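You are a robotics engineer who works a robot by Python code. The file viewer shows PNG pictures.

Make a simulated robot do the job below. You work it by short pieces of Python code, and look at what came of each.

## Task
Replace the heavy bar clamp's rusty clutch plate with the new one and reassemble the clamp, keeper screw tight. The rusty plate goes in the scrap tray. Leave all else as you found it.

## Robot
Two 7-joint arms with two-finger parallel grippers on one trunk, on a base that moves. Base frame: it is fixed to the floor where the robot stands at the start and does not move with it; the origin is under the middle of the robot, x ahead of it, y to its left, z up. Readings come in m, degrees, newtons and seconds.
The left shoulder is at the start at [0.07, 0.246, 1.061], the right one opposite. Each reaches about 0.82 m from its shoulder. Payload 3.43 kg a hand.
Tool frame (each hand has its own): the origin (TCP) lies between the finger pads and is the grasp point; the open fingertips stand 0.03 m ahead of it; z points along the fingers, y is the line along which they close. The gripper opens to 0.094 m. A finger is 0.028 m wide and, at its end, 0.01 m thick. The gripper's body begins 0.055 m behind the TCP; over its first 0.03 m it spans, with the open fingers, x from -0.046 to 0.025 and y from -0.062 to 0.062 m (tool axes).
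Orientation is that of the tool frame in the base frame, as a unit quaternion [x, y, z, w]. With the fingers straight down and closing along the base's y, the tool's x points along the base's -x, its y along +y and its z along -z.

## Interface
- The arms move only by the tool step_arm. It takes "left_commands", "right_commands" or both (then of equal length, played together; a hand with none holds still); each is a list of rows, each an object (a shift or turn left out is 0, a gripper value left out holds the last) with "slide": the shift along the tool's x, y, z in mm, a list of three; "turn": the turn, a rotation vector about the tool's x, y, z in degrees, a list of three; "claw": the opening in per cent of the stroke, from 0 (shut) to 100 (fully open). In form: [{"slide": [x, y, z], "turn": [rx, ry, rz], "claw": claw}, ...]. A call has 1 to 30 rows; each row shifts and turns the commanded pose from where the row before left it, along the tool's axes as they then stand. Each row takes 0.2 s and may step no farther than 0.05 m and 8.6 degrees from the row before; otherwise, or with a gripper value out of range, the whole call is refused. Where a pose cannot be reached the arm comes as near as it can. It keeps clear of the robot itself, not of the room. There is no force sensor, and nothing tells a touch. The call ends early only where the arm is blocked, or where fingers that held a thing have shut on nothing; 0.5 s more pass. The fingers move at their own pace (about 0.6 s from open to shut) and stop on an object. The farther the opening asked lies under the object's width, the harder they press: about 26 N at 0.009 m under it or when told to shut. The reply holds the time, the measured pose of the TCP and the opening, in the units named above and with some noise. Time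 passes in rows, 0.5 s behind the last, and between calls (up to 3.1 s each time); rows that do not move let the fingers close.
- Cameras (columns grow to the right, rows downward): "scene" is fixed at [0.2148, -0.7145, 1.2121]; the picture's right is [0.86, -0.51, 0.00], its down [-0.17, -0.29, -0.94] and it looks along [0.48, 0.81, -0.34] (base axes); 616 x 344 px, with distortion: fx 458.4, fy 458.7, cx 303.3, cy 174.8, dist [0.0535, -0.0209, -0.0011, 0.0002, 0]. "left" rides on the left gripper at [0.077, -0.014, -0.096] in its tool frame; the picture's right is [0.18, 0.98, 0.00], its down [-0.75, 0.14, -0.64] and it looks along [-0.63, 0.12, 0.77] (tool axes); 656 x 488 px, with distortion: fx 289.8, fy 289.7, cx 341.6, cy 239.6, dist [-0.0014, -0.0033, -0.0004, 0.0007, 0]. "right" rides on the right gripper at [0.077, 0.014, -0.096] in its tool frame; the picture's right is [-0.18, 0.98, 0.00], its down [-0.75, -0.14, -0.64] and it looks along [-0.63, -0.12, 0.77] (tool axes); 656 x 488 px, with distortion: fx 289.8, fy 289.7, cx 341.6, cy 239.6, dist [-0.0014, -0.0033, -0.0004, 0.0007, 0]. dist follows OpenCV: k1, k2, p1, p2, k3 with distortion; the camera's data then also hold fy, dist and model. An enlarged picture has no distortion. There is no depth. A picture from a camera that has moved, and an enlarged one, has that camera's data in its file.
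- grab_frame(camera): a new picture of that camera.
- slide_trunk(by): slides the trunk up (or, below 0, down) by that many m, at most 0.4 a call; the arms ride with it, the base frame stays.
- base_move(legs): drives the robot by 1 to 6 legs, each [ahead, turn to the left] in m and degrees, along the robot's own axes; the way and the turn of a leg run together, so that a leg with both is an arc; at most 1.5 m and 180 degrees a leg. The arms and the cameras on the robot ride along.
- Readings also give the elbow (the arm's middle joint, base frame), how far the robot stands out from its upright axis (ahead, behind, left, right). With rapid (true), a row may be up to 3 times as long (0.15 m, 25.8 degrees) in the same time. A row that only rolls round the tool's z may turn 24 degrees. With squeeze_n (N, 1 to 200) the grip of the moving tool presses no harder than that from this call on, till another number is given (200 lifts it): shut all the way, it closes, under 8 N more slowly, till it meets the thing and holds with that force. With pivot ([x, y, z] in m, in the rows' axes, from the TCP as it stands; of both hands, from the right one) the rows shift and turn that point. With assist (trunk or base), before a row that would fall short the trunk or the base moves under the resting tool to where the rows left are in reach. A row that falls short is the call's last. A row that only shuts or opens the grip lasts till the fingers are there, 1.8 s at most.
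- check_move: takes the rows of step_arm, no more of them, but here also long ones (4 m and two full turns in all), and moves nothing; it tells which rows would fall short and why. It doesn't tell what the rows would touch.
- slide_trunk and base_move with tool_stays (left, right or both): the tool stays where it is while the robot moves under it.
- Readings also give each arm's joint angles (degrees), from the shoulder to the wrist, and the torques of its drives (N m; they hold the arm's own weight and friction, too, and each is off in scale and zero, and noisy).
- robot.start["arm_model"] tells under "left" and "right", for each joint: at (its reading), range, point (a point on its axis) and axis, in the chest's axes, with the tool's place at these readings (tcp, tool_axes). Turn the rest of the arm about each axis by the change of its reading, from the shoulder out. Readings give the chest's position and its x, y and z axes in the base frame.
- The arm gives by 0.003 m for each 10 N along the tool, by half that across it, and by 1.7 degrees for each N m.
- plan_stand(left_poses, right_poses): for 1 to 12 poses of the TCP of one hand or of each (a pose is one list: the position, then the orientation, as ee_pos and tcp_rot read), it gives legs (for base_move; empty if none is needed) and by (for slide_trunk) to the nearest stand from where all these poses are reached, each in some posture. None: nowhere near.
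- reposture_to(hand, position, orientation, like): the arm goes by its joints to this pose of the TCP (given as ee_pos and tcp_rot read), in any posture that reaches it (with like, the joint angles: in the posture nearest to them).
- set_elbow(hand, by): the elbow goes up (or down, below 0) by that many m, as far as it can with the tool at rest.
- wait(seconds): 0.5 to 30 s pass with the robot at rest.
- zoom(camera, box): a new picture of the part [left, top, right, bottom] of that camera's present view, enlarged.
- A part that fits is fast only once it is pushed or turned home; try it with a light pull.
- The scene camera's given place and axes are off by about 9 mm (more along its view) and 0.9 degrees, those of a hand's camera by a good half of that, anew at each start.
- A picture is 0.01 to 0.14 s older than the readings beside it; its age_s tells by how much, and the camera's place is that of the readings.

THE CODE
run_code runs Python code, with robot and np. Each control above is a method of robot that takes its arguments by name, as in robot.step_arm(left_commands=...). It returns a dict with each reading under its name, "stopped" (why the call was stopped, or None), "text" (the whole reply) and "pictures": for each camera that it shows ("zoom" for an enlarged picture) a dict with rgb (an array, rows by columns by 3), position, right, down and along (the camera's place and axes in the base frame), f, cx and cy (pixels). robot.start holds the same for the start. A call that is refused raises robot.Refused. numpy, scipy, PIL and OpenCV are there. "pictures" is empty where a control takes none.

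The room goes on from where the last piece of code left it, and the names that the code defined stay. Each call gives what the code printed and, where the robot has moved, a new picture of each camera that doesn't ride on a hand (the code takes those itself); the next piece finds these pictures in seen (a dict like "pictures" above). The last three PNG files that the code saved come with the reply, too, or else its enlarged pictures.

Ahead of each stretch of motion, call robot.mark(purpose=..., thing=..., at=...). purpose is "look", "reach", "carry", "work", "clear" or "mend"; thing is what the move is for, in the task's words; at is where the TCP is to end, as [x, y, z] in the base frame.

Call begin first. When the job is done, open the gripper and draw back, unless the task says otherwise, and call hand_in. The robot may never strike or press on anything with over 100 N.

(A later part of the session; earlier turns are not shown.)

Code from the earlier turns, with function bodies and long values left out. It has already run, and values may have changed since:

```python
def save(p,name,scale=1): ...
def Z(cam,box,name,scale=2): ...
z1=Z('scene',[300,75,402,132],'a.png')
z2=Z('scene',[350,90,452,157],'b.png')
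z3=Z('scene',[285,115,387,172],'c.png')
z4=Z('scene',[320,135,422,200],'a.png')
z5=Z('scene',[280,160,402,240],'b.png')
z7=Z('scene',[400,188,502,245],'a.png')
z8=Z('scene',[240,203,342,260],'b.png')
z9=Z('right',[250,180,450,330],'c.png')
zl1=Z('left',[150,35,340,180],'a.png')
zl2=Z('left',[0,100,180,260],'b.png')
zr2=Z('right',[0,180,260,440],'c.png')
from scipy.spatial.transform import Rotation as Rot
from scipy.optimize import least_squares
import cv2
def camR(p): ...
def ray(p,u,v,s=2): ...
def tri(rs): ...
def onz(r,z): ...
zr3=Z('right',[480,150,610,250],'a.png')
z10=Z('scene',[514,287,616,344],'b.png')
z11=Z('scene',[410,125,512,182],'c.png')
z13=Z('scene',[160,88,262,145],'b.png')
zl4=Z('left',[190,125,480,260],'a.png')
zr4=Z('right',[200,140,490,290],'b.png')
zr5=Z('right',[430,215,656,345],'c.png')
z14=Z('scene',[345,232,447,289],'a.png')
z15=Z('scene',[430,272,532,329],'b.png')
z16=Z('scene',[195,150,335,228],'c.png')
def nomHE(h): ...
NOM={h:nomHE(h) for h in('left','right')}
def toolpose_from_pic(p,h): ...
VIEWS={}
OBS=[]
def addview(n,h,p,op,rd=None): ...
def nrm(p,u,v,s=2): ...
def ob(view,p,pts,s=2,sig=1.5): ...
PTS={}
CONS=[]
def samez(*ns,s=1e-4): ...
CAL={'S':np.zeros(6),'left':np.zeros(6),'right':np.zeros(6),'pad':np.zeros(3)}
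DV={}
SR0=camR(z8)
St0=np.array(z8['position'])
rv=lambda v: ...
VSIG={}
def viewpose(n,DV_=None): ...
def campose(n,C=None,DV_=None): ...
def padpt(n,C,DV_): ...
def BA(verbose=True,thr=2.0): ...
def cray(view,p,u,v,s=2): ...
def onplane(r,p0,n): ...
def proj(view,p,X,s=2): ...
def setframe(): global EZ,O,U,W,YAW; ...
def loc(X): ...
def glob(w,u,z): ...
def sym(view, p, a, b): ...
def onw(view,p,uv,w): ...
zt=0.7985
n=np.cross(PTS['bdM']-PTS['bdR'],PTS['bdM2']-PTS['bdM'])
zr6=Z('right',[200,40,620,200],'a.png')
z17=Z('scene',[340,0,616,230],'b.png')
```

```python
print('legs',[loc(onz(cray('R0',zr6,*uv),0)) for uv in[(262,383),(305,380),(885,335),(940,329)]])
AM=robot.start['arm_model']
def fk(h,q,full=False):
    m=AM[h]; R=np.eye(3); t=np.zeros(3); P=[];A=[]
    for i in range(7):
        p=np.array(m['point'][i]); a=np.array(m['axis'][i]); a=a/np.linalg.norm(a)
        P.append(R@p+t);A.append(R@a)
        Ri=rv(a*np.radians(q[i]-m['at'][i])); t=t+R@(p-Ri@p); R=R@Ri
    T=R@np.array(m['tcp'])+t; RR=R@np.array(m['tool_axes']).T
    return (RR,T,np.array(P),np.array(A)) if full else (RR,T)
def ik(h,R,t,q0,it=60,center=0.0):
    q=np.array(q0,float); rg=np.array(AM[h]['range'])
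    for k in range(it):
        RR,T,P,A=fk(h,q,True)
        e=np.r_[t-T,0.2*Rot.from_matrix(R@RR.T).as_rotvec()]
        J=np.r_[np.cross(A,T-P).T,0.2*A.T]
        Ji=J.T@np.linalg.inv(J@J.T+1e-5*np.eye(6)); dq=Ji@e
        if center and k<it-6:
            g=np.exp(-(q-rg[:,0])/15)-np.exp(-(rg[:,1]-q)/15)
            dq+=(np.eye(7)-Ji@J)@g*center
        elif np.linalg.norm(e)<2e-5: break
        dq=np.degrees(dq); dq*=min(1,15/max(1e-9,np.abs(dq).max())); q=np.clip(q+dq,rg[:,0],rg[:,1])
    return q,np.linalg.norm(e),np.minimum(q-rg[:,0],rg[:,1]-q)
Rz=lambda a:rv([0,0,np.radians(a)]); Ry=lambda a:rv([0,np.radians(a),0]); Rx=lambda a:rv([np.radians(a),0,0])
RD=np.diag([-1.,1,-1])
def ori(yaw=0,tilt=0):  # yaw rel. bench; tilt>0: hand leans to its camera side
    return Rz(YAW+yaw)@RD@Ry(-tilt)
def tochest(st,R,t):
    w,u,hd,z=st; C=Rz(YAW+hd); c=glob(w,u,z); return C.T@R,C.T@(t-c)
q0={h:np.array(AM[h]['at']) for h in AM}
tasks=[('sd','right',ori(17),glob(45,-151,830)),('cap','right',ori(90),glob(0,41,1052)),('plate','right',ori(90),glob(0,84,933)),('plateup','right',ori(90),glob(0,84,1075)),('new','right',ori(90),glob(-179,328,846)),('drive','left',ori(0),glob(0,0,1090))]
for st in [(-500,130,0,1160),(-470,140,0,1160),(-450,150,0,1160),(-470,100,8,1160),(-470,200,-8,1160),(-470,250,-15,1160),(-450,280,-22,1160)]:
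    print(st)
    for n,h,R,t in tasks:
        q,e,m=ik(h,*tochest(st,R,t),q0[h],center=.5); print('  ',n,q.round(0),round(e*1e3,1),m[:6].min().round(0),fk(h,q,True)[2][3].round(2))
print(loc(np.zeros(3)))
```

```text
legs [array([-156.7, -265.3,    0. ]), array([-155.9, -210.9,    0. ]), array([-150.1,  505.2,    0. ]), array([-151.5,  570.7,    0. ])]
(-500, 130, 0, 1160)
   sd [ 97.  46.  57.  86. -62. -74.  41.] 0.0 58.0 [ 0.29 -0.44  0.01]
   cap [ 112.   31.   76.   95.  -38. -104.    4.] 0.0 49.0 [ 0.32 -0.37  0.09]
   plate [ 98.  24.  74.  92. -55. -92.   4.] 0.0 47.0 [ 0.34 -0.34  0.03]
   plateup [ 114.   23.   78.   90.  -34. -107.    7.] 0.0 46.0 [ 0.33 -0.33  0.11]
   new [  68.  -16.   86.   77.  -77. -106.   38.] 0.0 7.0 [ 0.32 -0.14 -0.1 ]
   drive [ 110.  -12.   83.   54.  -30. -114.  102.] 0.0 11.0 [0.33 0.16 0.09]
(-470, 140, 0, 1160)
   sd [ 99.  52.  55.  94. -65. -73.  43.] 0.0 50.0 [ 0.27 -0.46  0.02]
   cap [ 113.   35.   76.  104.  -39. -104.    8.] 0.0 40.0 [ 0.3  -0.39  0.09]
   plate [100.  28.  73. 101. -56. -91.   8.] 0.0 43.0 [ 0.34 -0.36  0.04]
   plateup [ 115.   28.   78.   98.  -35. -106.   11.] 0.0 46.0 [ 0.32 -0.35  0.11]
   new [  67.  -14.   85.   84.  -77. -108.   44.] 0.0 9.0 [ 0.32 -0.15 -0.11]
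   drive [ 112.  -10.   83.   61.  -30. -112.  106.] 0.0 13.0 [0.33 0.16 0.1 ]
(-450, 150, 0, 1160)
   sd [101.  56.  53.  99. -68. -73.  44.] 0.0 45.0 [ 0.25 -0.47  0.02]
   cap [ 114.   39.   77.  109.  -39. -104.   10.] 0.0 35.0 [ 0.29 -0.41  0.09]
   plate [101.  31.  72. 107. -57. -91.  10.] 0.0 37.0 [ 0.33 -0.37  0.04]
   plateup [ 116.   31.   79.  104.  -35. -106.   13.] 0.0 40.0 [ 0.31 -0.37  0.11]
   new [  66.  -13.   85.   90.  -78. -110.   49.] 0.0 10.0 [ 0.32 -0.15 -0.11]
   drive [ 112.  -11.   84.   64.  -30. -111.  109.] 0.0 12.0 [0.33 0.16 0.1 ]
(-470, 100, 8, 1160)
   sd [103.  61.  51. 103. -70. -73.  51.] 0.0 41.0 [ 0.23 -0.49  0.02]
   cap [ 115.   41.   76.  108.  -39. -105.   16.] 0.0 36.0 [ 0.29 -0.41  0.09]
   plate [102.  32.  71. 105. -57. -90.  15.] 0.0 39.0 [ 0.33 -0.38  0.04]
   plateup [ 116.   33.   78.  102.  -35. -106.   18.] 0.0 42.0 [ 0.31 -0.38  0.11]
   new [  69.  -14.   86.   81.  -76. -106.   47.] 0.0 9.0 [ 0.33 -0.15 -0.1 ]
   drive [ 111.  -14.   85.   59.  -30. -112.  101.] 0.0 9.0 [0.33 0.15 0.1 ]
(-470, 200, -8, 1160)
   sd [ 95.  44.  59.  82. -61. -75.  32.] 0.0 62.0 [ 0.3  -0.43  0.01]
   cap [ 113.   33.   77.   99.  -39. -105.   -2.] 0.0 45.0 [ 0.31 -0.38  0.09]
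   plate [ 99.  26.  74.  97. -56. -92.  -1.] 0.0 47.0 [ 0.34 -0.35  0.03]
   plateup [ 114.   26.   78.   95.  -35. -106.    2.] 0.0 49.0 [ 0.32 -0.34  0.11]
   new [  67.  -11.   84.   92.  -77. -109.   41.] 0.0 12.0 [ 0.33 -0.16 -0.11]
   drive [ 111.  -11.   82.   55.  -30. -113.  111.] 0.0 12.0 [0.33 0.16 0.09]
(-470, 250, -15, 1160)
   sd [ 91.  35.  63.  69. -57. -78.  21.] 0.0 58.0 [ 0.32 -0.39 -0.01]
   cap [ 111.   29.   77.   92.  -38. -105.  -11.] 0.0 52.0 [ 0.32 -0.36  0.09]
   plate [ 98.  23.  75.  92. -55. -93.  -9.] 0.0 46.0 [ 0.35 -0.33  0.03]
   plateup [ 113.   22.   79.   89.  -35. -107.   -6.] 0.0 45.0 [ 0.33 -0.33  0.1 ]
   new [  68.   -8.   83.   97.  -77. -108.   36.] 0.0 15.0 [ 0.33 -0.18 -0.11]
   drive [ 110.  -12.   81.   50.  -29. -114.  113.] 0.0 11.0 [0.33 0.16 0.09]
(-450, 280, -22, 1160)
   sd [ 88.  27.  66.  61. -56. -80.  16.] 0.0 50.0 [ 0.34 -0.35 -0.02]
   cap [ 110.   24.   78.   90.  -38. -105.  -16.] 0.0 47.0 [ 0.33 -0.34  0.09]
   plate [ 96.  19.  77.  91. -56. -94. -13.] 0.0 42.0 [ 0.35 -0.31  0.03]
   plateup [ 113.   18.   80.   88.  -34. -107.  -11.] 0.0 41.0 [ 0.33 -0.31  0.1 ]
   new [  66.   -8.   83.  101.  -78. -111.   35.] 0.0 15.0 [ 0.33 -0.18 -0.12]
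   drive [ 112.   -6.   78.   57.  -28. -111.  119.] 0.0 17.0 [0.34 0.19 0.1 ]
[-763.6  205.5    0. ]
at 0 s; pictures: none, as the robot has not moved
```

```python
for uw in (606,625):
    print('room corner',loc(onplane(cray('S',z17,462,100),glob(0,uw,0),U)))
for ww in (160,180,200):
    print(ww,'window frame',[loc(onplane(cray('S',z17,*uv),glob(ww,0,0),W)) for uv in[(620,100),(665,100),(900,515),(900,575),(900,610)]])
print('left wall foot',[loc(onz(cray('R0',zr6,*uv),0)) for uv in[(1058,5),(975,325)]])
for st in [(-456,210,-14.8,1160),(-460,193,-10.8,1160),(-456,210,-14.8,1200)]:
    print(st)
    more=[('hoR','right',ori(60,90),glob(-137,-13,1010)),('hoL','left',ori(-15),glob(-130,0,1070)),('park','left',ori(-15),glob(-30,300,1280)),('blk','right',ori(90,0),glob(-154,217,852)),('blk45','right',ori(60,45),glob(-164,197,852)),('scr45','right',ori(0,45),glob(-12,0,950)),('keeper','right',ori(90,-20),glob(0,65,940))]
    for n,h,R,t in tasks+more:
        q,e,m=ik(h,*tochest(st,R,t),q0[h],center=.5); print('  ',n,q.round(0),round(e*1e3,1),m[:6].min().round(0),loc(Rz(YAW+st[2])@fk(h,q,True)[2][3]+glob(st[0],st[1],st[3])))
```

```text
room corner [ 183.3  606.  1152.2]
room corner [ 194.8  625.  1151.2]
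160 window frame [array([ 160. ,  356.8, 1163.1]), array([ 160. ,  308.5, 1165.2]), array([160. ,  68.8, 948.8]), array([160. ,  62.3, 914.4]), array([160. ,  58.4, 894.1])]
180 window frame [array([ 180. ,  383.1, 1161.7]), array([ 180. ,  333.3, 1163.9]), array([180. ,  86. , 940.6]), array([180. ,  79.2, 905.1]), array([180. ,  75.2, 884.2])]
200 window frame [array([ 200. ,  409.4, 1160.3]), array([ 200. ,  358. , 1162.5]), array([200. , 103.1, 932.4]), array([200. ,  96.1, 895.8]), array([200. ,  91.9, 874.2])]
left wall foot [array([-443.3,  608.8,    0. ]), array([-152.6,  612.1,    0. ])]
(-456, 210, -14.8, 1160)
   sd [ 92.  35.  62.  77. -60. -77.  29.] 0.0 58.0 [-244.8 -250.9 1157.3]
   cap [ 111.   25.   78.   95.  -38. -104.   -5.] 0.0 48.0 [-227.3 -205.9 1254.4]
   plate [ 97.  19.  76.  94. -56. -94.  -3.] 0.0 42.0 [-195.3 -181.4 1187.9]
   plateup [ 113.   19.   80.   91.  -34. -106.   -1.] 0.0 42.0 [-213.7 -175.1 1267.5]
   new [  63.  -15.   85.   92.  -79. -114.   40.] 0.0 8.0 [-192.5   -7.6 1032.7]
   drive [ 114.   -2.   78.   67.  -29. -108.  115.] 0.0 21.0 [ -78.4  326.4 1273.5]
   hoR [ 153.  104.   -0.  135.   -3.  -37. -100.] 0.0 9.0 [-529.1 -315.7 1083.6]
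   hoL [ 117.   -1.   83.   90.  -32. -100.  118.] 0.0 22.0 [ -83.7  331.3 1288.3]
   park [ 147.   47.   74.  100.    8. -141.  110.] 0.0 23.0 [-155.4  583.1 1340.2]
   blk [ 79.   5.  78. 109. -75. -98.  31.] 0.0 28.0 [-175.2 -113.5 1097.8]
   blk45 [  53.   38.   85.  133. -136.  -56.   44.] 0.0 11.0 [-304.4 -246.4 1008.7]
   scr45 [ 100.   46.   66.  131. -123.  -74.  108.] 0.0 13.0 [-289.5 -286.4 1185.7]
   keeper [ 101.   10.   72.   89.  -52. -112.    9.] 0.0 33.0 [-179.8 -139.9 1206. ]
(-460, 193, -10.8, 1160)
   sd [ 94.  40.  60.  82. -61. -75.  33.] 0.0 62.0 [-234.2 -270.1 1163.8]
   cap [ 112.   28.   78.   98.  -38. -104.   -2.] 0.0 46.0 [-211.8 -219.3 1254.9]
   plate [ 98.  21.  75.  96. -56. -93.  -0.] 0.0 44.0 [-179.  -191.9 1191.2]
   plateup [ 114.   21.   80.   93.  -34. -106.    2.] 0.0 44.0 [-198.1 -187.2 1268.2]
   new [  64.  -15.   85.   90.  -79. -112.   41.] 0.0 8.0 [-178.9   -7.9 1038. ]
   drive [ 113.   -4.   80.   65.  -29. -109.  113.] 0.0 19.0 [ -94.3  322.1 1268.6]
   hoR [ 130.  102.   19.  139.    7.  -33. -112.] 0.0 5.0 [-510.1 -338.7 1107.2]
   hoL [ 117.   -2.   84.   90.  -32. -100.  116.] 0.0 21.0 [ -98.3  333.2 1286.1]
   park [ 146.   44.   74.   97.    6. -139.  104.] 0.0 24.0 [-178.9  573.6 1344.6]
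   blk [ 80.   5.  78. 108. -75. -97.  34.] 0.0 28.0 [-157.2 -113.6 1101.2]
   blk45 [  51.   38.   85.  133. -139.  -59.   49.] 0.0 11.0 [-280.9 -251.  1003.9]
   scr45 [ 100.   48.   65.  133. -122.  -78.  113.] 0.0 11.0 [-267.1 -296.4 1186.1]
   keeper [ 102.   12.   70.   91.  -50. -111.   12.] 0.0 35.0 [-164.2 -148.1 1210.7]
(-456, 210, -14.8, 1200)
   sd [ 88.  33.  62.  73. -62. -72.  27.] 0.0 56.0 [-238.  -242.3 1176.2]
   cap [ 107.   26.   77.   96.  -44. -100.   -6.] 0.0 48.0 [-221.9 -209.  1273.9]
   plate [ 92.  18.  75.  92. -62. -91.  -4.] 0.0 41.0 [-192.6 -179.1 1203.6]
   plateup [ 109.   19.   79.   93.  -41. -102.   -2.] 0.0 42.0 [-207.4 -179.3 1286.1]
   new [  54.  -14.   85.   88.  -88. -113.   36.] 0.0 9.0 [-213.5   -6.1 1037.2]
   drive [ 110.   -1.   78.   70.  -35. -104.  115.] 0.0 22.0 [ -69.3  328.3 1293.2]
   hoR [156. 115.  -7. 130. -17. -42. -92.] 0.0 14.0 [-541.6 -291.5 1072.8]
   hoL [112.  -1.  81.  92. -39. -97. 119.] 0.0 22.0 [ -73.8  328.  1304.3]
   park [ 141.   51.   77.  107.   -0. -136.  109.] 0.0 28.0 [-143.4  595.  1356.5]
   blk [ 71.   5.  77. 105. -82. -98.  29.] 0.0 28.0 [-185.8 -112.1 1101. ]
   blk45 [  39.   38.   91.  127. -140.  -54.   34.] 0.0 17.0 [-340.4 -236.1 1009.8]
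   scr45 [  93.   45.   65.  128. -131.  -73.  110.] 0.0 16.0 [-283.4 -283.6 1201. ]
   keeper [  95.    9.   72.   88.  -58. -110.    9.] 0.0 32.0 [-176.1 -139.  1215.6]
at 0 s; pictures: none, as the robot has not moved
```

```python
LOG=[]
def show(r,hs=('left','right')):
    global LAST
    LAST=r; LOG.append({k:v for k,v in r.items() if k!='pictures'})
    print('t',r['t'],'stopped',r['stopped'],'base',r['robot x, y, heading'],'chest z',r['chest position'][2])
    for h in hs:
        R=Rot.from_quat(r[h+'_tcp_rot']).as_matrix(); e=Rot.from_matrix(Rz(-YAW)@R@RD).as_euler('ZYX',degrees=True)
        print(' ',h,loc(np.array(r[h+'_ee_pos'])),'ypr',e.round(2),'op',r[h+'_opening'],'q',r[h+'_joint angles'],'tau',r[h+'_joint torques'],'elb',loc(np.array(r[h+'_elbow'])).round(0))
    return r
robot.mark(purpose='reach',thing='heavy bar clamp',at=[float(x) for x in glob(0,41,1052)])
r=show(robot.slide_trunk(by=0.1))
r=show(robot.base_move(legs=[[0.12,0],[0.165,-18]]))
print(r['text']); print(r['pictures'].keys())
for h in('left','right'):
    p=robot.grab_frame(camera=h)['pictures'][h]; save(p,h+'.png',2)
    R,t=toolpose_from_pic(p,h); print(h,t,Rot.from_matrix(R).as_quat())
```

```text
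t 1.7 stopped None base [0.0021, 0.0017, -0.0] chest z 1.16
  left [-230.3  368.1 1173.7] ypr [ 6.23 -0.11  0.  ] op 0.094 q [145.3, 7.2, 35.6, 72.6, 5.1, -98.2, 61.3] tau [16.09, 3.16, 3.58, -6.78, -0.01, -0.07, 0.03] elb [-541.  495. 1385.]
  right [-371.9  -32.3 1230.6] ypr [ 6.11 -0.11  0.  ] op 0.0938 q [169.6, 59.8, 46.0, 113.6, -0.2, -131.3, 92.2] tau [8.3, -6.64, 6.57, -4.72, 0.1, 0.04, 0.06] elb [-592. -264. 1319.]
t 4.7 stopped None base [0.2747, -0.0244, -17.9] chest z 1.1612
  left [  72.4  197.3 1175.8] ypr [-11.96  -0.11   0.02] op 0.094 q [145.3, 7.2, 35.6, 72.5, 5.2, -98.3, 61.3] tau [16.65, 2.66, 3.61, -6.75, -0.06, 0.06, 0.0] elb [-180.  419. 1384.]
  right [-185.2 -136.5 1231.6] ypr [-11.83   0.     0.  ] op 0.0938 q [169.6, 59.6, 46.0, 113.5, 0.0, -131.4, 92.2] tau [9.08, -7.56, 6.5, -4.51, -0.01, 0.15, 0.05] elb [-464. -291. 1321.]
t: 4.7
left_ee_pos: [0.8302, -0.0989, 1.1758]
left_tcp_rot: [0.158, 0.987, 0.0, 0.001]
left_opening: 0.094
left_joint angles: [145.3, 7.2, 35.6, 72.5, 5.2, -98.3, 61.3]
left_joint torques: [16.65, 2.66, 3.61, -6.75, -0.06, 0.06, 0.0]
left_elbow: [0.6039, 0.1491, 1.3837]
right_ee_pos: [0.5379, -0.4027, 1.2316]
right_tcp_rot: [0.157, 0.988, 0.0, 0.0]
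right_opening: 0.0938
right_joint angles: [169.6, 59.6, 46.0, 113.5, 0.0, -131.4, 92.2]
right_joint torques: [9.08, -7.56, 6.5, -4.51, -0.01, 0.15, 0.05]
right_elbow: [0.2435, -0.5264, 1.321]
trunk travel left (down, up): [-0.741, 0.099]
robot x, y, heading: [0.2747, -0.0244, -17.9]
stands out: [0.606, 0.272, 0.34, 0.563]
chest position: [0.2785, -0.0242, 1.1612]
chest axes: [[0.9501, -0.312, 0.0008], [0.312, 0.9501, -0.0003], [-0.0006, 0.0006, 1.0]]
dict_keys([])
left [ 0.8311 -0.0991  1.1732] [ 0.1578  0.9875 -0.001   0.0001]
right [ 0.5382 -0.4021  1.2317] [0.1566 0.9877 0.001  0.0011]
at 5 s; pictures: scene, left.png, right.png
```

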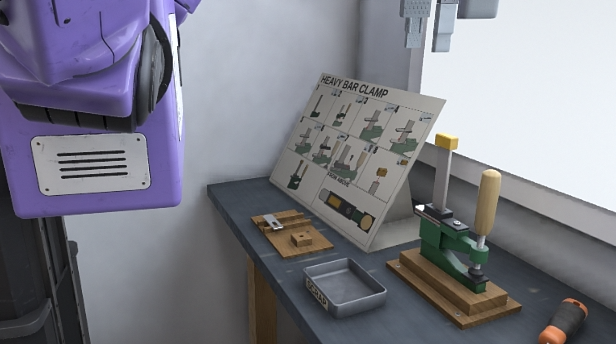

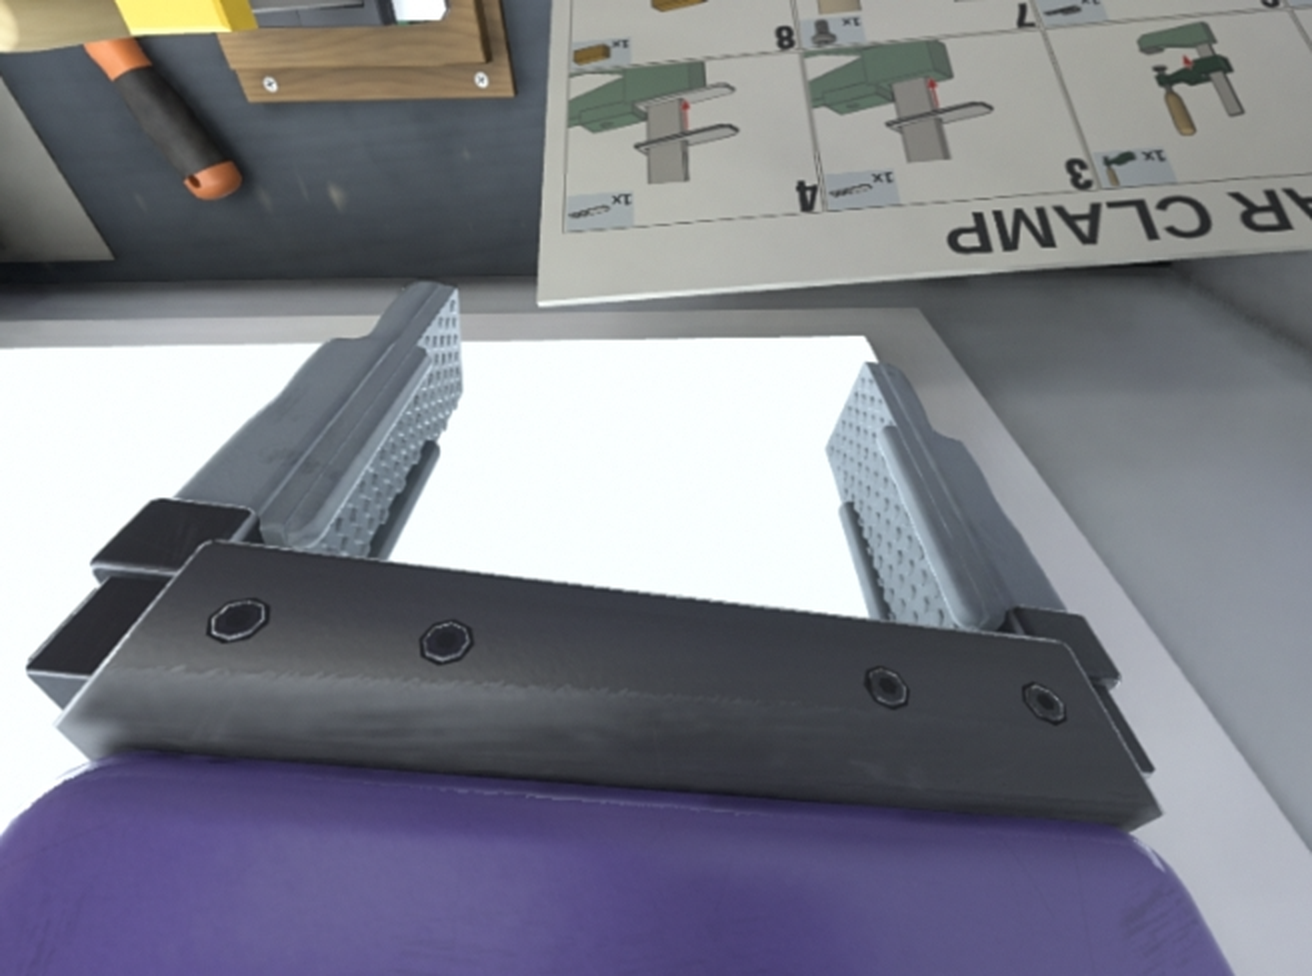

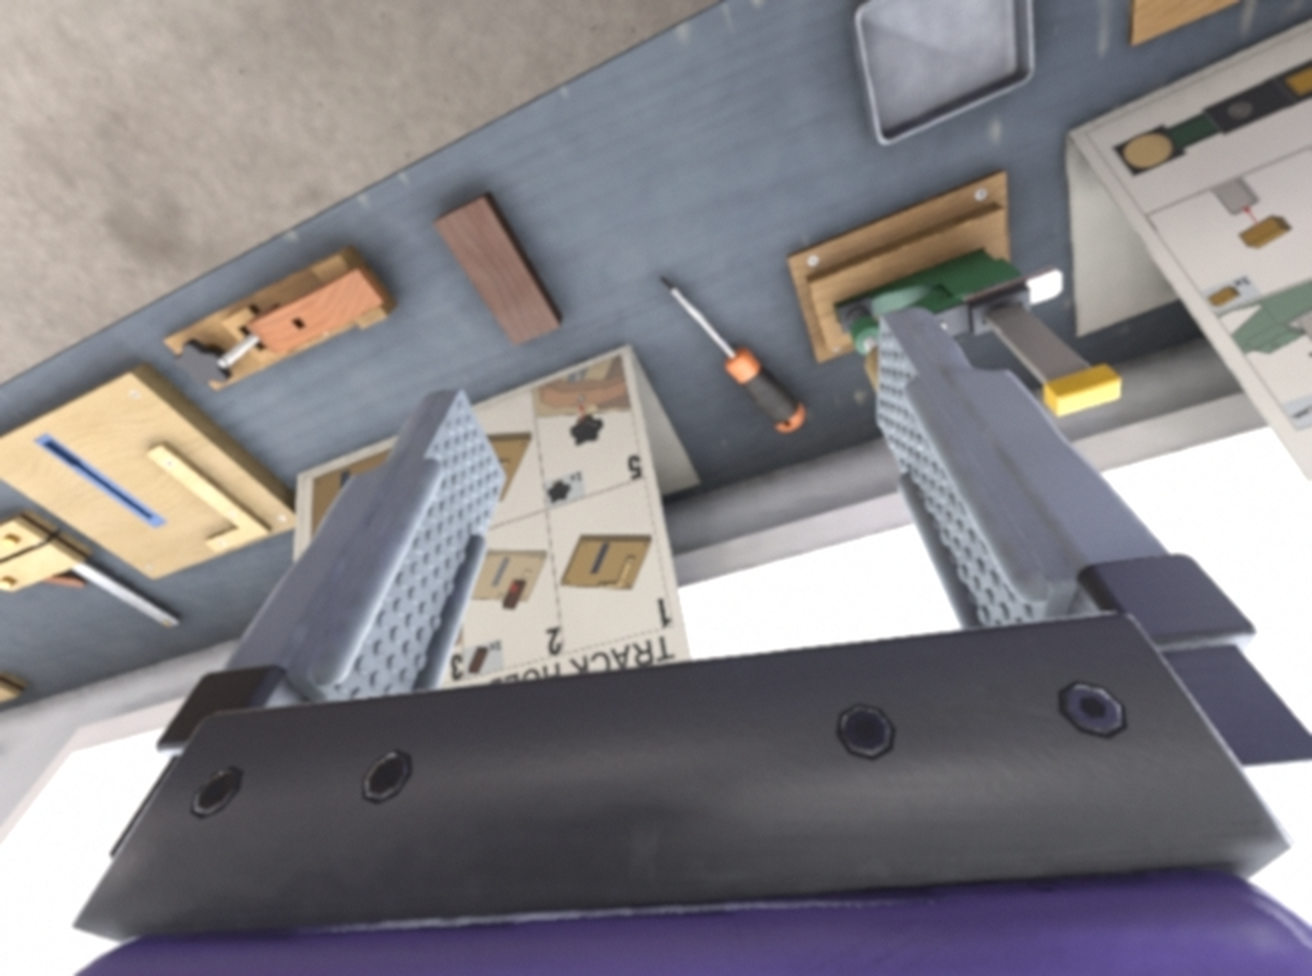

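```python
a1=Z('right',[320,110,460,225],'a.png')
a2=Z('right',[460,50,656,220],'b.png')
a3=Z('left',[20,0,300,130],'c.png')
print(a1['position'],a2['position'],a3['position'],toolpose_from_pic(a3,'left')[1])
addview('R1','right',a1,.094,LAST); addview('L1','left',a3,.094,LAST)
```

```text
a.png 4.25 times; it has an f, cx and cy of its own 1231.0 122.6 550.7
b.png 2.85 times; it has an f, cx and cy of its own 825.4 -291.9 544.5
c.png 2.30 times; it has an f, cx and cy of its own 665.1 751.4 602.2
[ 0.4691 -0.3651  1.3276] [ 0.4691 -0.3651  1.3276] [ 0.7536 -0.0882  1.2692] [ 0.8311 -0.0991  1.1732]
at 5 s; pictures: a.png, b.png, c.png
```

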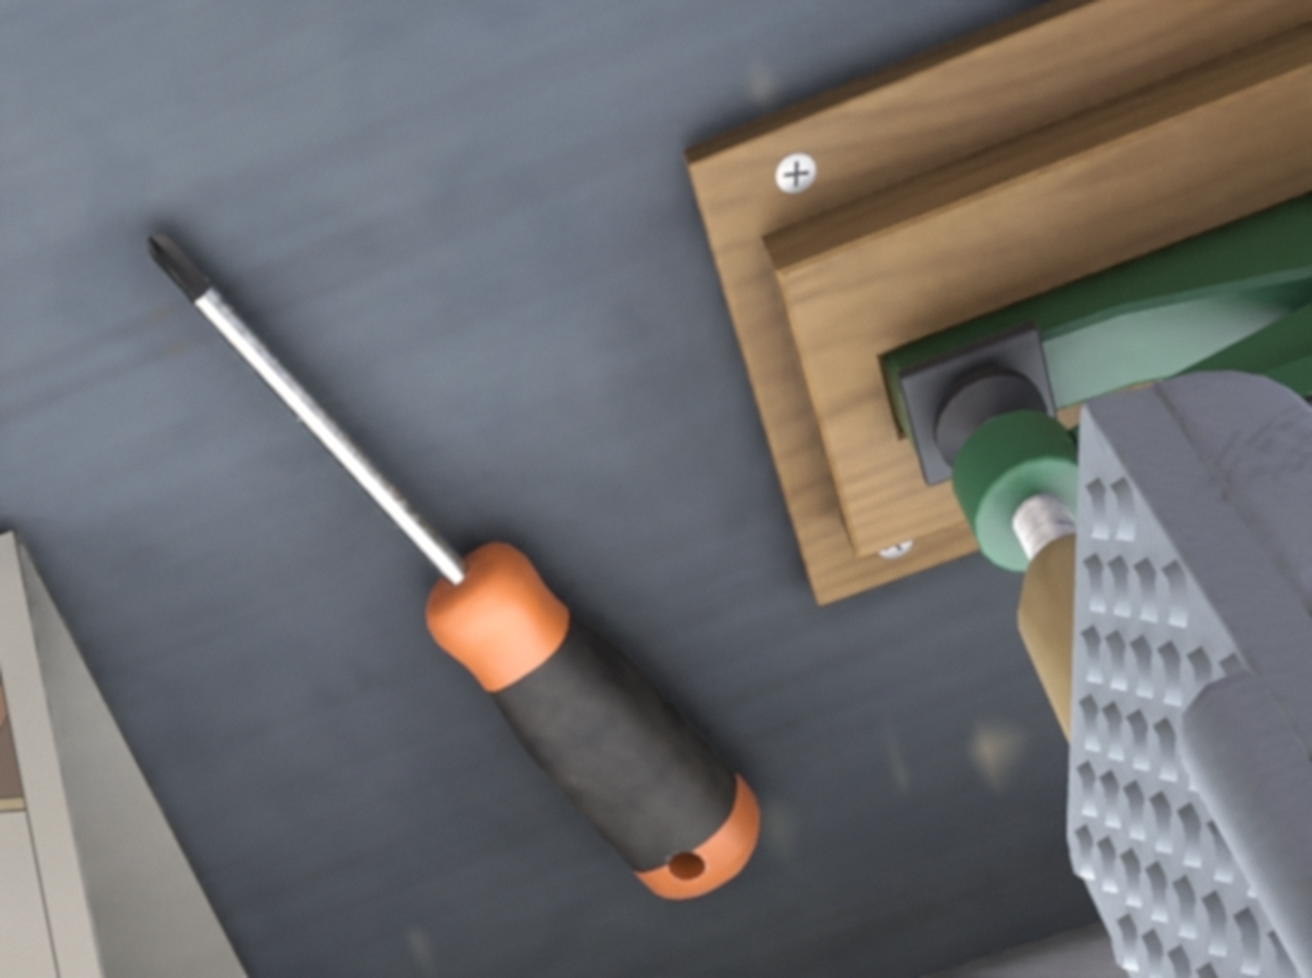

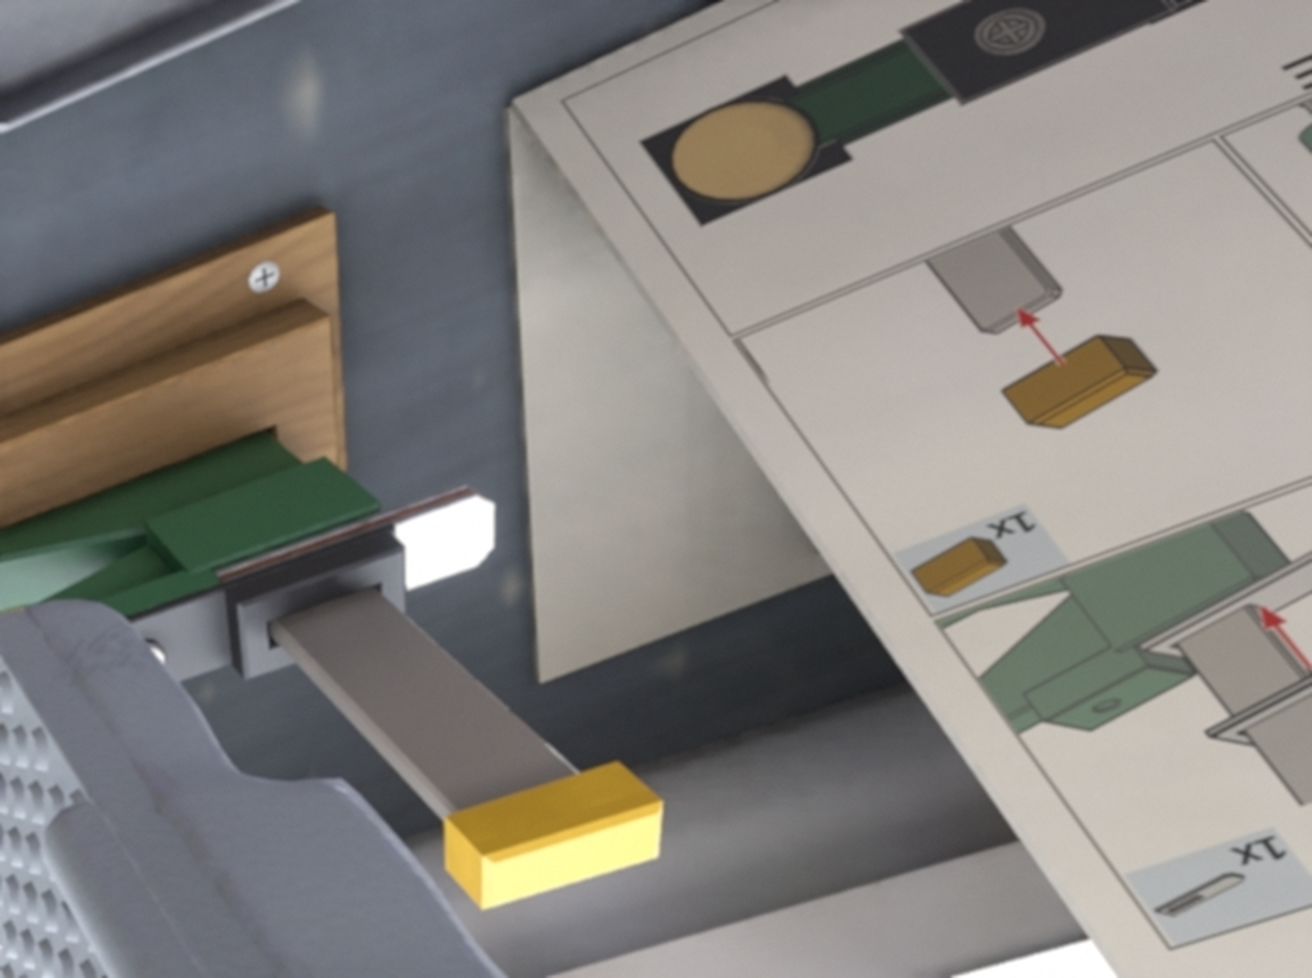

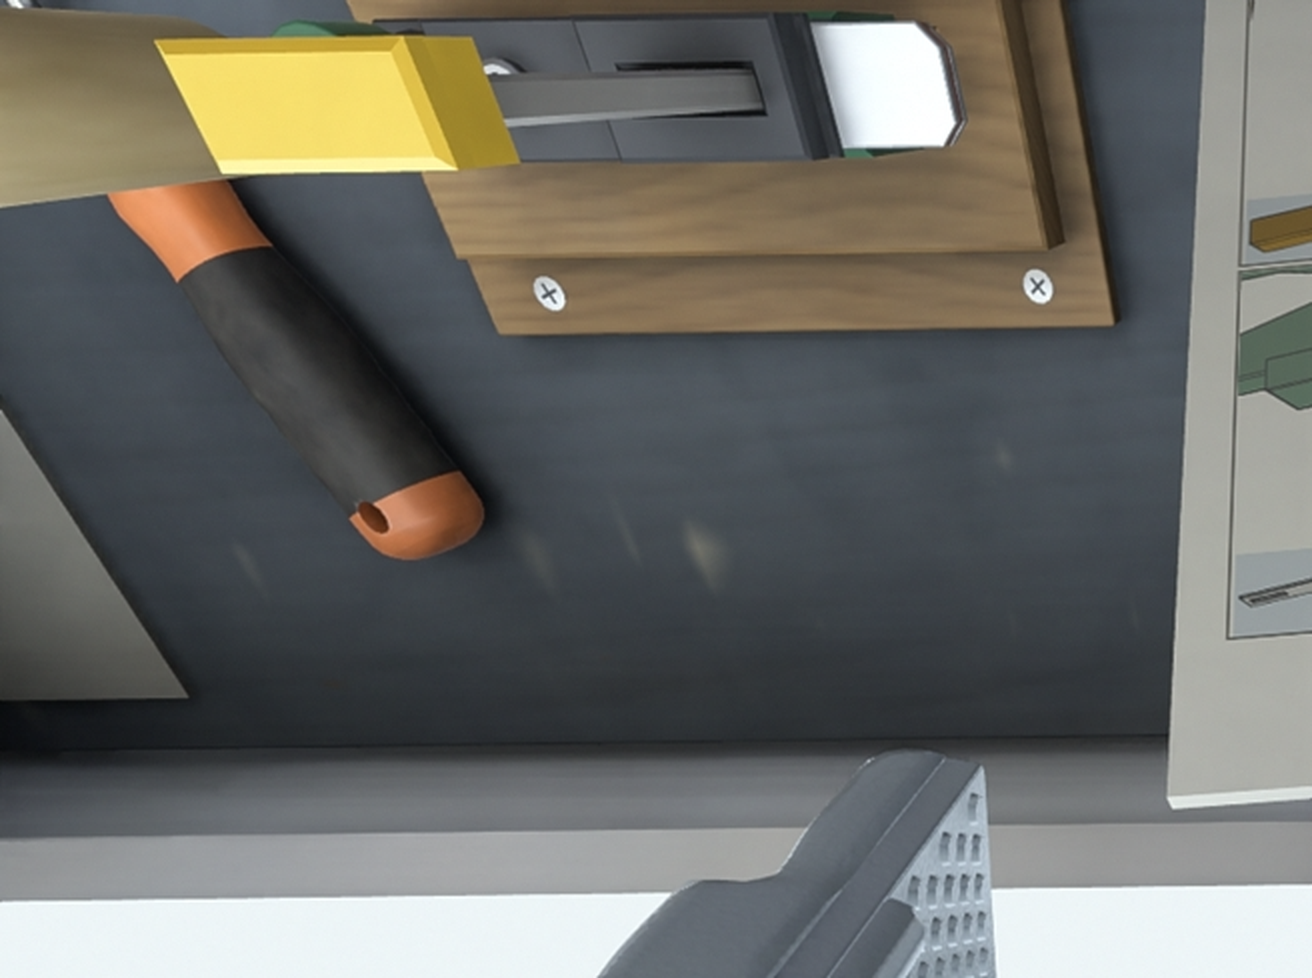

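```python
for v in VIEWS: VSIG[v]=(.0007,.002)
ob('R1',a1,dict(ssR=(796,173),sbFR=(763,237,2),stFR=(779,270,2.5),stBR=(857,558,2.5),sdh=(686,865,2.5),sdtip=(152,238,2.5),sdb=(204,295),sds=(459,578,3)))
ob('R0',z9,dict(sdtip=(111,471,2.5),sdb=(140,513),sds=(283,697,3)))
ob('R1',a2,dict(ssL=(264,276),sbFL=(303,299,2),bdR=(563,100),jawFLb=(325,458,2.5),jawFRb=(146,520,2.5),capFRt=(481,855,2),capFLt=(663,801,2),capBRt=(481,909,2),capBLt=(660,857,2),capFRb=(444,817,2),capFLb=(620,762,2),bd78=(1218,139),bd8R=(736,338),bd4R=(937,621),bdTR=(1171,948)))
ob('S',z11,dict(capFRt=(497,175),capFLt=(313,113),capBRt=(588,165),capFRb=(483,304,2),capFLb=(301,236,2)))
ob('L1',a3,dict(capFRt=(154,40,2),capFLt=(405,36,2),capBRt=(221,173,2),capBLt=(459,169,2),sdh=(371,517,2.5),stBR=(456,260,2.5),bd4R=(1239,266),bdTR=(1227,638)))
ob('S',z4,dict(bd78=(453,533,2),bd4R=(1032,260,2)))
ob('S',z5,dict(bd78=(745,218,2),bd8R=(1018,373,2)))
ob('S',z2,dict(bdTR=(951,254)))
ob('R0',zr5,dict(bd8R=(151,587)))
CONS.append((('capFRt','capFRb'),lambda a,b:list((a-b)[:2]/2e-4)))
a4=Z('scene',[390,0,512,68],'a.png')
a5=Z('right',[430,130,500,182],'b.png',1)
BA(); setframe()
for n in ['capFRt','capFLt','capBRt','capBLt','capFRb','sdtip','sdb','sds','sdh','ks']: print(n,loc(PTS[n]))
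```

```text
a.png 5.12 times; it has an f, cx and cy of its own 2348.3 -439.6 885.5
b.png 9.37 times; it has an f, cx and cy of its own 2715.4 -827.6 1027.7
rms 0.411404546319995 cost 29.477541004660367
  big R1 bd4R [-1. -2.]
S [-2.   -0.15 15.1 ] [ 0.3   0.23 -0.38] +- [1.17 1.17 1.28] [0.1  0.1  0.12]
left [-3.16  5.12  0.04] [-0.48  0.44 -0.2 ] +- [0.61 0.44 0.91] [0.17 0.14 0.1 ]
right [-3.    2.06  7.41] [0.1  0.06 0.3 ] +- [0.55 0.37 0.83] [0.14 0.12 0.09]
pad [-0.09  1.16 -0.13] [] +- [0.12 0.29 0.5 ] []
L0 [-0.18 -0.29  0.14] [-0.05 -0.01 -0.  ]
R0 [-0.2   0.09  0.55] [ 0.09 -0.02 -0.01]
R1 [ 0.05 -0.15 -0.39] [-0.06  0.04 -0.02]
L1 [ 0.33  0.28 -0.28] [ 0.07 -0.06  0.01]
hole [ 0.6071 -0.0545  0.8219] [0.9 0.7 1.3]
hs1 [ 0.6406 -0.0232  0.8083] [1.  0.7 1.4]
hs2 [0.6214 0.0741 0.8083] [1.  0.8 1.4]
np1 [ 0.578  -0.0011  0.8204] [0.9 0.7 1.3]
np2 [ 0.598  -0.0032  0.8204] [0.9 0.7 1.3]
hbFR [ 0.5542 -0.0835  0.8075] [0.9 0.7 1.3]
hbBR [ 0.6523 -0.0945  0.8075] [1.  0.7 1.3]
hbFL [0.5741 0.0942 0.8075] [0.9 0.9 1.3]
hbBL [0.6722 0.0832 0.8075] [1.1 0.9 1.3]
ssL [ 0.6998 -0.2106  0.8124] [1.  0.7 1.4]
bdR [ 0.693  -0.1326  0.8134] [1.  0.7 1.4]
sbFL [ 0.7112 -0.2018  0.812 ] [1.1 0.7 1.4]
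jawFLb [ 0.7323 -0.2203  0.8628] [1.  0.7 1.4]
jawFRb [ 0.7272 -0.2676  0.8625] [1.1 0.7 1.4]
ssR [ 0.6845 -0.3492  0.8125] [1.  0.7 1.4]
sbFR [ 0.6939 -0.36    0.812 ] [1.1 0.7 1.4]
stFR [ 0.6938 -0.3599  0.8306] [1.1 0.7 1.5]
stBR [ 0.7626 -0.3679  0.8306] [1.2 0.8 1.5]
ks [ 0.7365 -0.2873  0.9147] [1.2 0.8 1.4]
sdh [ 0.818  -0.4313  0.8335] [1.4 0.9 1.7]
bdM [0.7025 0.0676 0.8134] [1.2 0.9 1.5]
bdM2 [0.7461 0.0659 0.8879] [1.2 0.9 1.5]
bd56 [0.7508 0.1655 0.8893] [1.4 1.1 1.6]
sdtip [ 0.6339 -0.4723  0.8075] [1.4 1.1 2.5]
sdb [ 0.6486 -0.468   0.8112] [1.2 0.9 2. ]
sds [ 0.7328 -0.4489  0.8149] [2.1 1.2 3. ]
capFRt [ 0.7334 -0.2605  1.0353] [0.8 0.6 1.1]
capFLt [ 0.7372 -0.2275  1.035 ] [0.8 0.6 1.1]
capBRt [ 0.7472 -0.2621  1.0352] [0.8 0.6 1.1]
capBLt [ 0.751  -0.2289  1.0354] [0.8 0.6 1.1]
capFRb [ 0.7334 -0.2605  1.0195] [0.8 0.6 1.1]
capFLb [ 0.7379 -0.2271  1.019 ] [1.  0.7 1.1]
bd78 [ 0.7417 -0.0352  0.8893] [1.2 1.  1.5]
bd8R [ 0.737  -0.1341  0.8886] [1.1 0.8 1.4]
bd4R [ 0.7806 -0.1362  0.9642] [0.9 0.6 1.3]
bdTR [ 0.8244 -0.1382  1.0393] [0.9 0.6 1.2]
yaw -6.266329241803998 O [ 0.7365 -0.2873  0.    ]
capFRt [  -6.    26.3 1035.3]
capFLt [  -5.9   59.5 1035. ]
capBRt [   7.8   26.2 1035.2]
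capBLt [   8.    59.6 1035.4]
capFRb [  -6.    26.3 1019.5]
sdtip [ -81.8 -195.1  807.5]
sdb [ -67.7 -189.2  811.2]
sds [  13.9 -161.   814.9]
sdh [  96.7 -134.3  833.5]
ks [  0.    0.  914.7]
at 5 s; pictures: a.png, b.png
```

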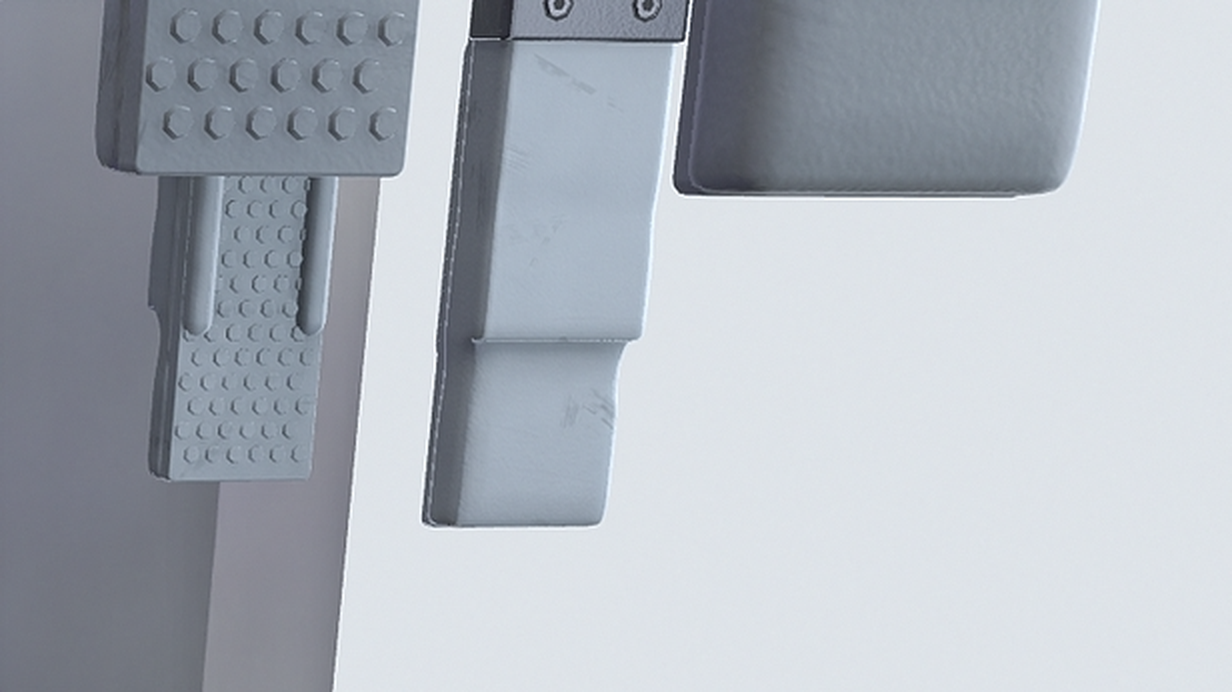

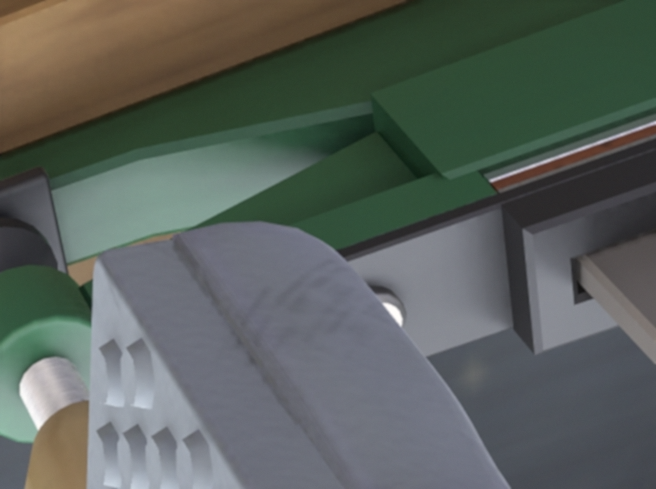

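```python
from scipy.spatial.transform import Slerp
from scipy.ndimage import uniform_filter1d
ob('S',a4,{'@R1:++':(136,175,3),'@R1:-+':(403,177,3),'@L1:++':(169,480,2.5),'@L1:-+':(310,479,3),'@L1:+-':(421,526,2.5),'@R1:+-':(673,193,3)})
BA(False)
CMD={'right':(Rz(-18.08)@RD,viewpose('R1')[1].copy()),'left':(Rz(-18.12)@RD,viewpose('L1')[1].copy())}
CLAW={'left':100.,'right':100.}
def plan(h,wps,smooth=0.4,start=None):
    # wps: (R,t,speed mm/s[,claw at the end[,deg/s]]); returns poses every 0.2 s
    R0,t0=start or CMD[h]; Rs=[R0];ts=[t0];T=[0];cl=[CLAW[h]]
    for w in wps:
        R=Rs[-1] if w[0] is None else w[0]; t=ts[-1] if w[1] is None else np.array(w[1])
        ang=np.degrees(Rot.from_matrix(Rs[-1].T@R).magnitude()); om=w[4] if len(w)>4 else 41
        T.append(T[-1]+max(np.linalg.norm(t-ts[-1])*1e3/w[2],ang/om,0.02)); Rs.append(R);ts.append(t)
        cl.append(w[3] if len(w)>3 and w[3] is not None else cl[-1])
    T=np.array(T); n=int(np.ceil((T[-1]+smooth)/0.2-1e-6)); T*= (n*0.2-smooth)/T[-1]
    tt=np.clip(np.arange(0,n*20+1)*0.01-smooth/2,0,T[-1])
    P=np.stack([np.interp(tt,T,np.array(ts)[:,i]) for i in range(3)],1); Q=Slerp(T,Rot.from_matrix(Rs))(tt).as_quat(); C=np.interp(tt,T,cl)
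    for i in range(1,len(Q)):
        if Q[i]@Q[i-1]<0: Q[i]*=-1
    k=int(round(smooth*100))+1
    if smooth: P=uniform_filter1d(P,k,axis=0,mode='nearest'); Q=uniform_filter1d(Q,k,axis=0,mode='nearest')
    return [(Rot.from_quat(Q[i]).as_matrix(),P[i],C[i]) for i in range(20,n*20+1,20)]
def torows(h,poses,start=None):
    R,t=start or CMD[h]; c0=CLAW[h]; rows=[]
    for R1,t1,c in poses:
        row={'slide':[round(float(x),4) for x in R.T@(t1-t)*1e3],'turn':[round(float(x),5) for x in np.degrees(Rot.from_matrix(R.T@R1).as_rotvec())]}
        if c is not None and (abs(c-c0)>3.3 or (abs(c-c0)>1e-6 and abs(c-poses[-1][2])<1e-6)): row['claw']=float(np.clip(round(c,2),0,100)); c0=c
        rows.append(row); R,t=R1,t1
    return rows
def chk(**pl):
    n=max(len(v) for v in pl.values()); pl={h:list(v)+[v[-1]]*(n-len(v)) for h,v in pl.items()}
    st=int(np.ceil(n/30)); pl={h:v[::-1][::st][::-1] for h,v in pl.items()}
    print(n,'rows:',robot.check_move(**{h+'_commands':torows(h,v) for h,v in pl.items()})['text'])
def err(h,r=None):
    r=r or LAST; R,t=CMD[h]; d=np.array(r[h+'_ee_pos'])-t
    e=np.degrees(Rot.from_matrix(Rot.from_quat(r[h+'_tcp_rot']).as_matrix()@R.T).as_rotvec())
    return (np.array([d@W,d@U,d[2]])*1e3).round(1),np.array([e@W,e@U,e[2]]).round(2)
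def run(quiet=False,kw={},**pl):
    n=max(len(v) for v in pl.values()); pl={h:list(v)+[v[-1]]*(n-len(v)) for h,v in pl.items()}
    for i in range(0,n,30):
        part={h:v[i:i+30] for h,v in pl.items()}
        r=robot.step_arm(**{h+'_commands':torows(h,v) for h,v in part.items()},**kw)
        for h,v in part.items(): CMD[h]=(v[-1][0],v[-1][1]); CLAW[h]=v[-1][2]
        show(r,tuple(pl))
        for h in pl: print('   meas-cmd',h,*err(h),'cmd',loc(CMD[h][1]))
        LOG[-1]['cmd']=dict(CMD)
        extra=[l for l in r['text'].split('\n') if l.split(':')[0] not in r]
        if extra: print('   TEXT',extra)
        if r['stopped']: raise RuntimeError('stopped: '+str(r['stopped']))
    return r
def mark(p,thing,t): robot.mark(purpose=p,thing=thing,at=[round(float(x),4) for x in t])
def hold(h,c=None,n=1): return [(CMD[h][0],CMD[h][1],CLAW[h] if c is None else c)]*n
pc=lambda mm:mm/94*100
pl=plan('right',[(ori(75),glob(-15,28,1120),200,pc(34)),(ori(90),glob(1,43,1080),100)])
chk(right=pl)
chk(right=plan('right',[(ori(90),glob(0,84,1080),200),(ori(90),glob(0,84,934),200),(ori(90),glob(0,84,1080),200),(None,glob(-179,328,900),200),(None,glob(-179,328,846),200)]))
```

```text
rms 0.41851557277938894 cost 31.642337031262592
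  big R1 bd4R [-1. -2.]
S [-2.28  0.11 14.77] [ 0.28  0.28 -0.34] +- [0.99 0.99 1.23] [0.07 0.09 0.1 ]
left [-3.57  5.1   0.81] [-0.51  0.45 -0.2 ] +- [0.46 0.42 0.73] [0.16 0.14 0.09]
right [-3.41  1.88  7.99] [0.12 0.09 0.33] +- [0.38 0.33 0.7 ] [0.12 0.11 0.08]
pad [-0.17  0.88 -0.15] [] +- [0.09 0.18 0.5 ] []
L0 [-0.28 -0.3   0.15] [-0.03  0.   -0.02]
R0 [-0.26 -0.04  0.28] [ 0.08 -0.02 -0.01]
R1 [ 0.21 -0.06 -0.3 ] [-0.1   0.07 -0.04]
L1 [ 0.32  0.34 -0.11] [ 0.07 -0.08  0.01]
15 rows: every row is in reach
32 rows: every row is in reach
at 5 s; pictures: scene
```

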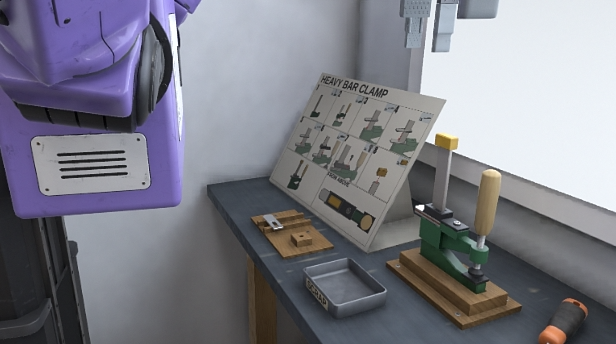

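```python
mark('reach','end cap',glob(1,43,1052))
run(right=pl)
def around(cam,view,X,half):
    # box round world point X
    R,t=campose(view); q=R.T@(X-t); x,y=q[0]/q[2],q[1]/q[2]
    if cam=='scene':
        r2=x*x+y*y;k=1+.0535*r2-.0209*r2*r2; u,v=303.3+458.4*x*k,174.8+458.7*y*k; Wd,H=616,344
    else: u,v=341.6+289.8*x,239.6+289.7*y; Wd,H=656,488
    hv=half*H/Wd; u=np.clip(u,half,Wd-half); v=np.clip(v,hv,H-hv)
    return [int(round(k)) for k in (u-half,v-hv,u+half,v+hv)]
def newview(n,h):
    p=robot.grab_frame(camera=h)['pictures'][h]; addview(n,h,p,LAST[h+'_opening'],LAST); VSIG[n]=(.0007,.002)
    R,t=toolpose_from_pic(p,h); d=t-CMD[h][1]; e=np.degrees(Rot.from_matrix(R@CMD[h][0].T).as_rotvec())
    VCMD[n]=CMD[h]
    print('   pic-cmd',n,(np.array([d@W,d@U,d[2]])*1e3).round(1),np.array([e@W,e@U,e[2]]).round(2)); return p
VCMD={}
p=newview('R2','right'); save(p,'a.png',2)
b1=Z('right',[250,130,430,265],'b.png')
b2=Z('scene',[340,0,560,190],'c.png')
```

```text
t 8.2 stopped None base [0.2747, -0.0244, -17.9] chest z 1.1615
  right [   1.3   42.5 1080.5] ypr [90.1   0.09  0.24] op 0.034 q [107.4, 26.1, 85.8, 88.9, -36.2, -115.2, -1.0] tau [17.56, 0.84, 8.6, -1.89, -0.04, 0.12, -0.05] elb [-231. -198. 1241.]
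   meas-cmd right [ 0.3 -0.5  0.5] [-0.09  0.24  0.1 ] cmd [   1.   43. 1080.]
   pic-cmd R2 [ 0.1 -0.3  1.9] [-0.21  0.09  0.08]
b.png 3.62 times; it has an f, cx and cy of its own 1047.8 333.9 396.6
c.png 1.84 times; it has an f, cx and cy of its own 843.6 48.3 318.5
at 8 s; pictures: scene, a.png, b.png, c.png
```

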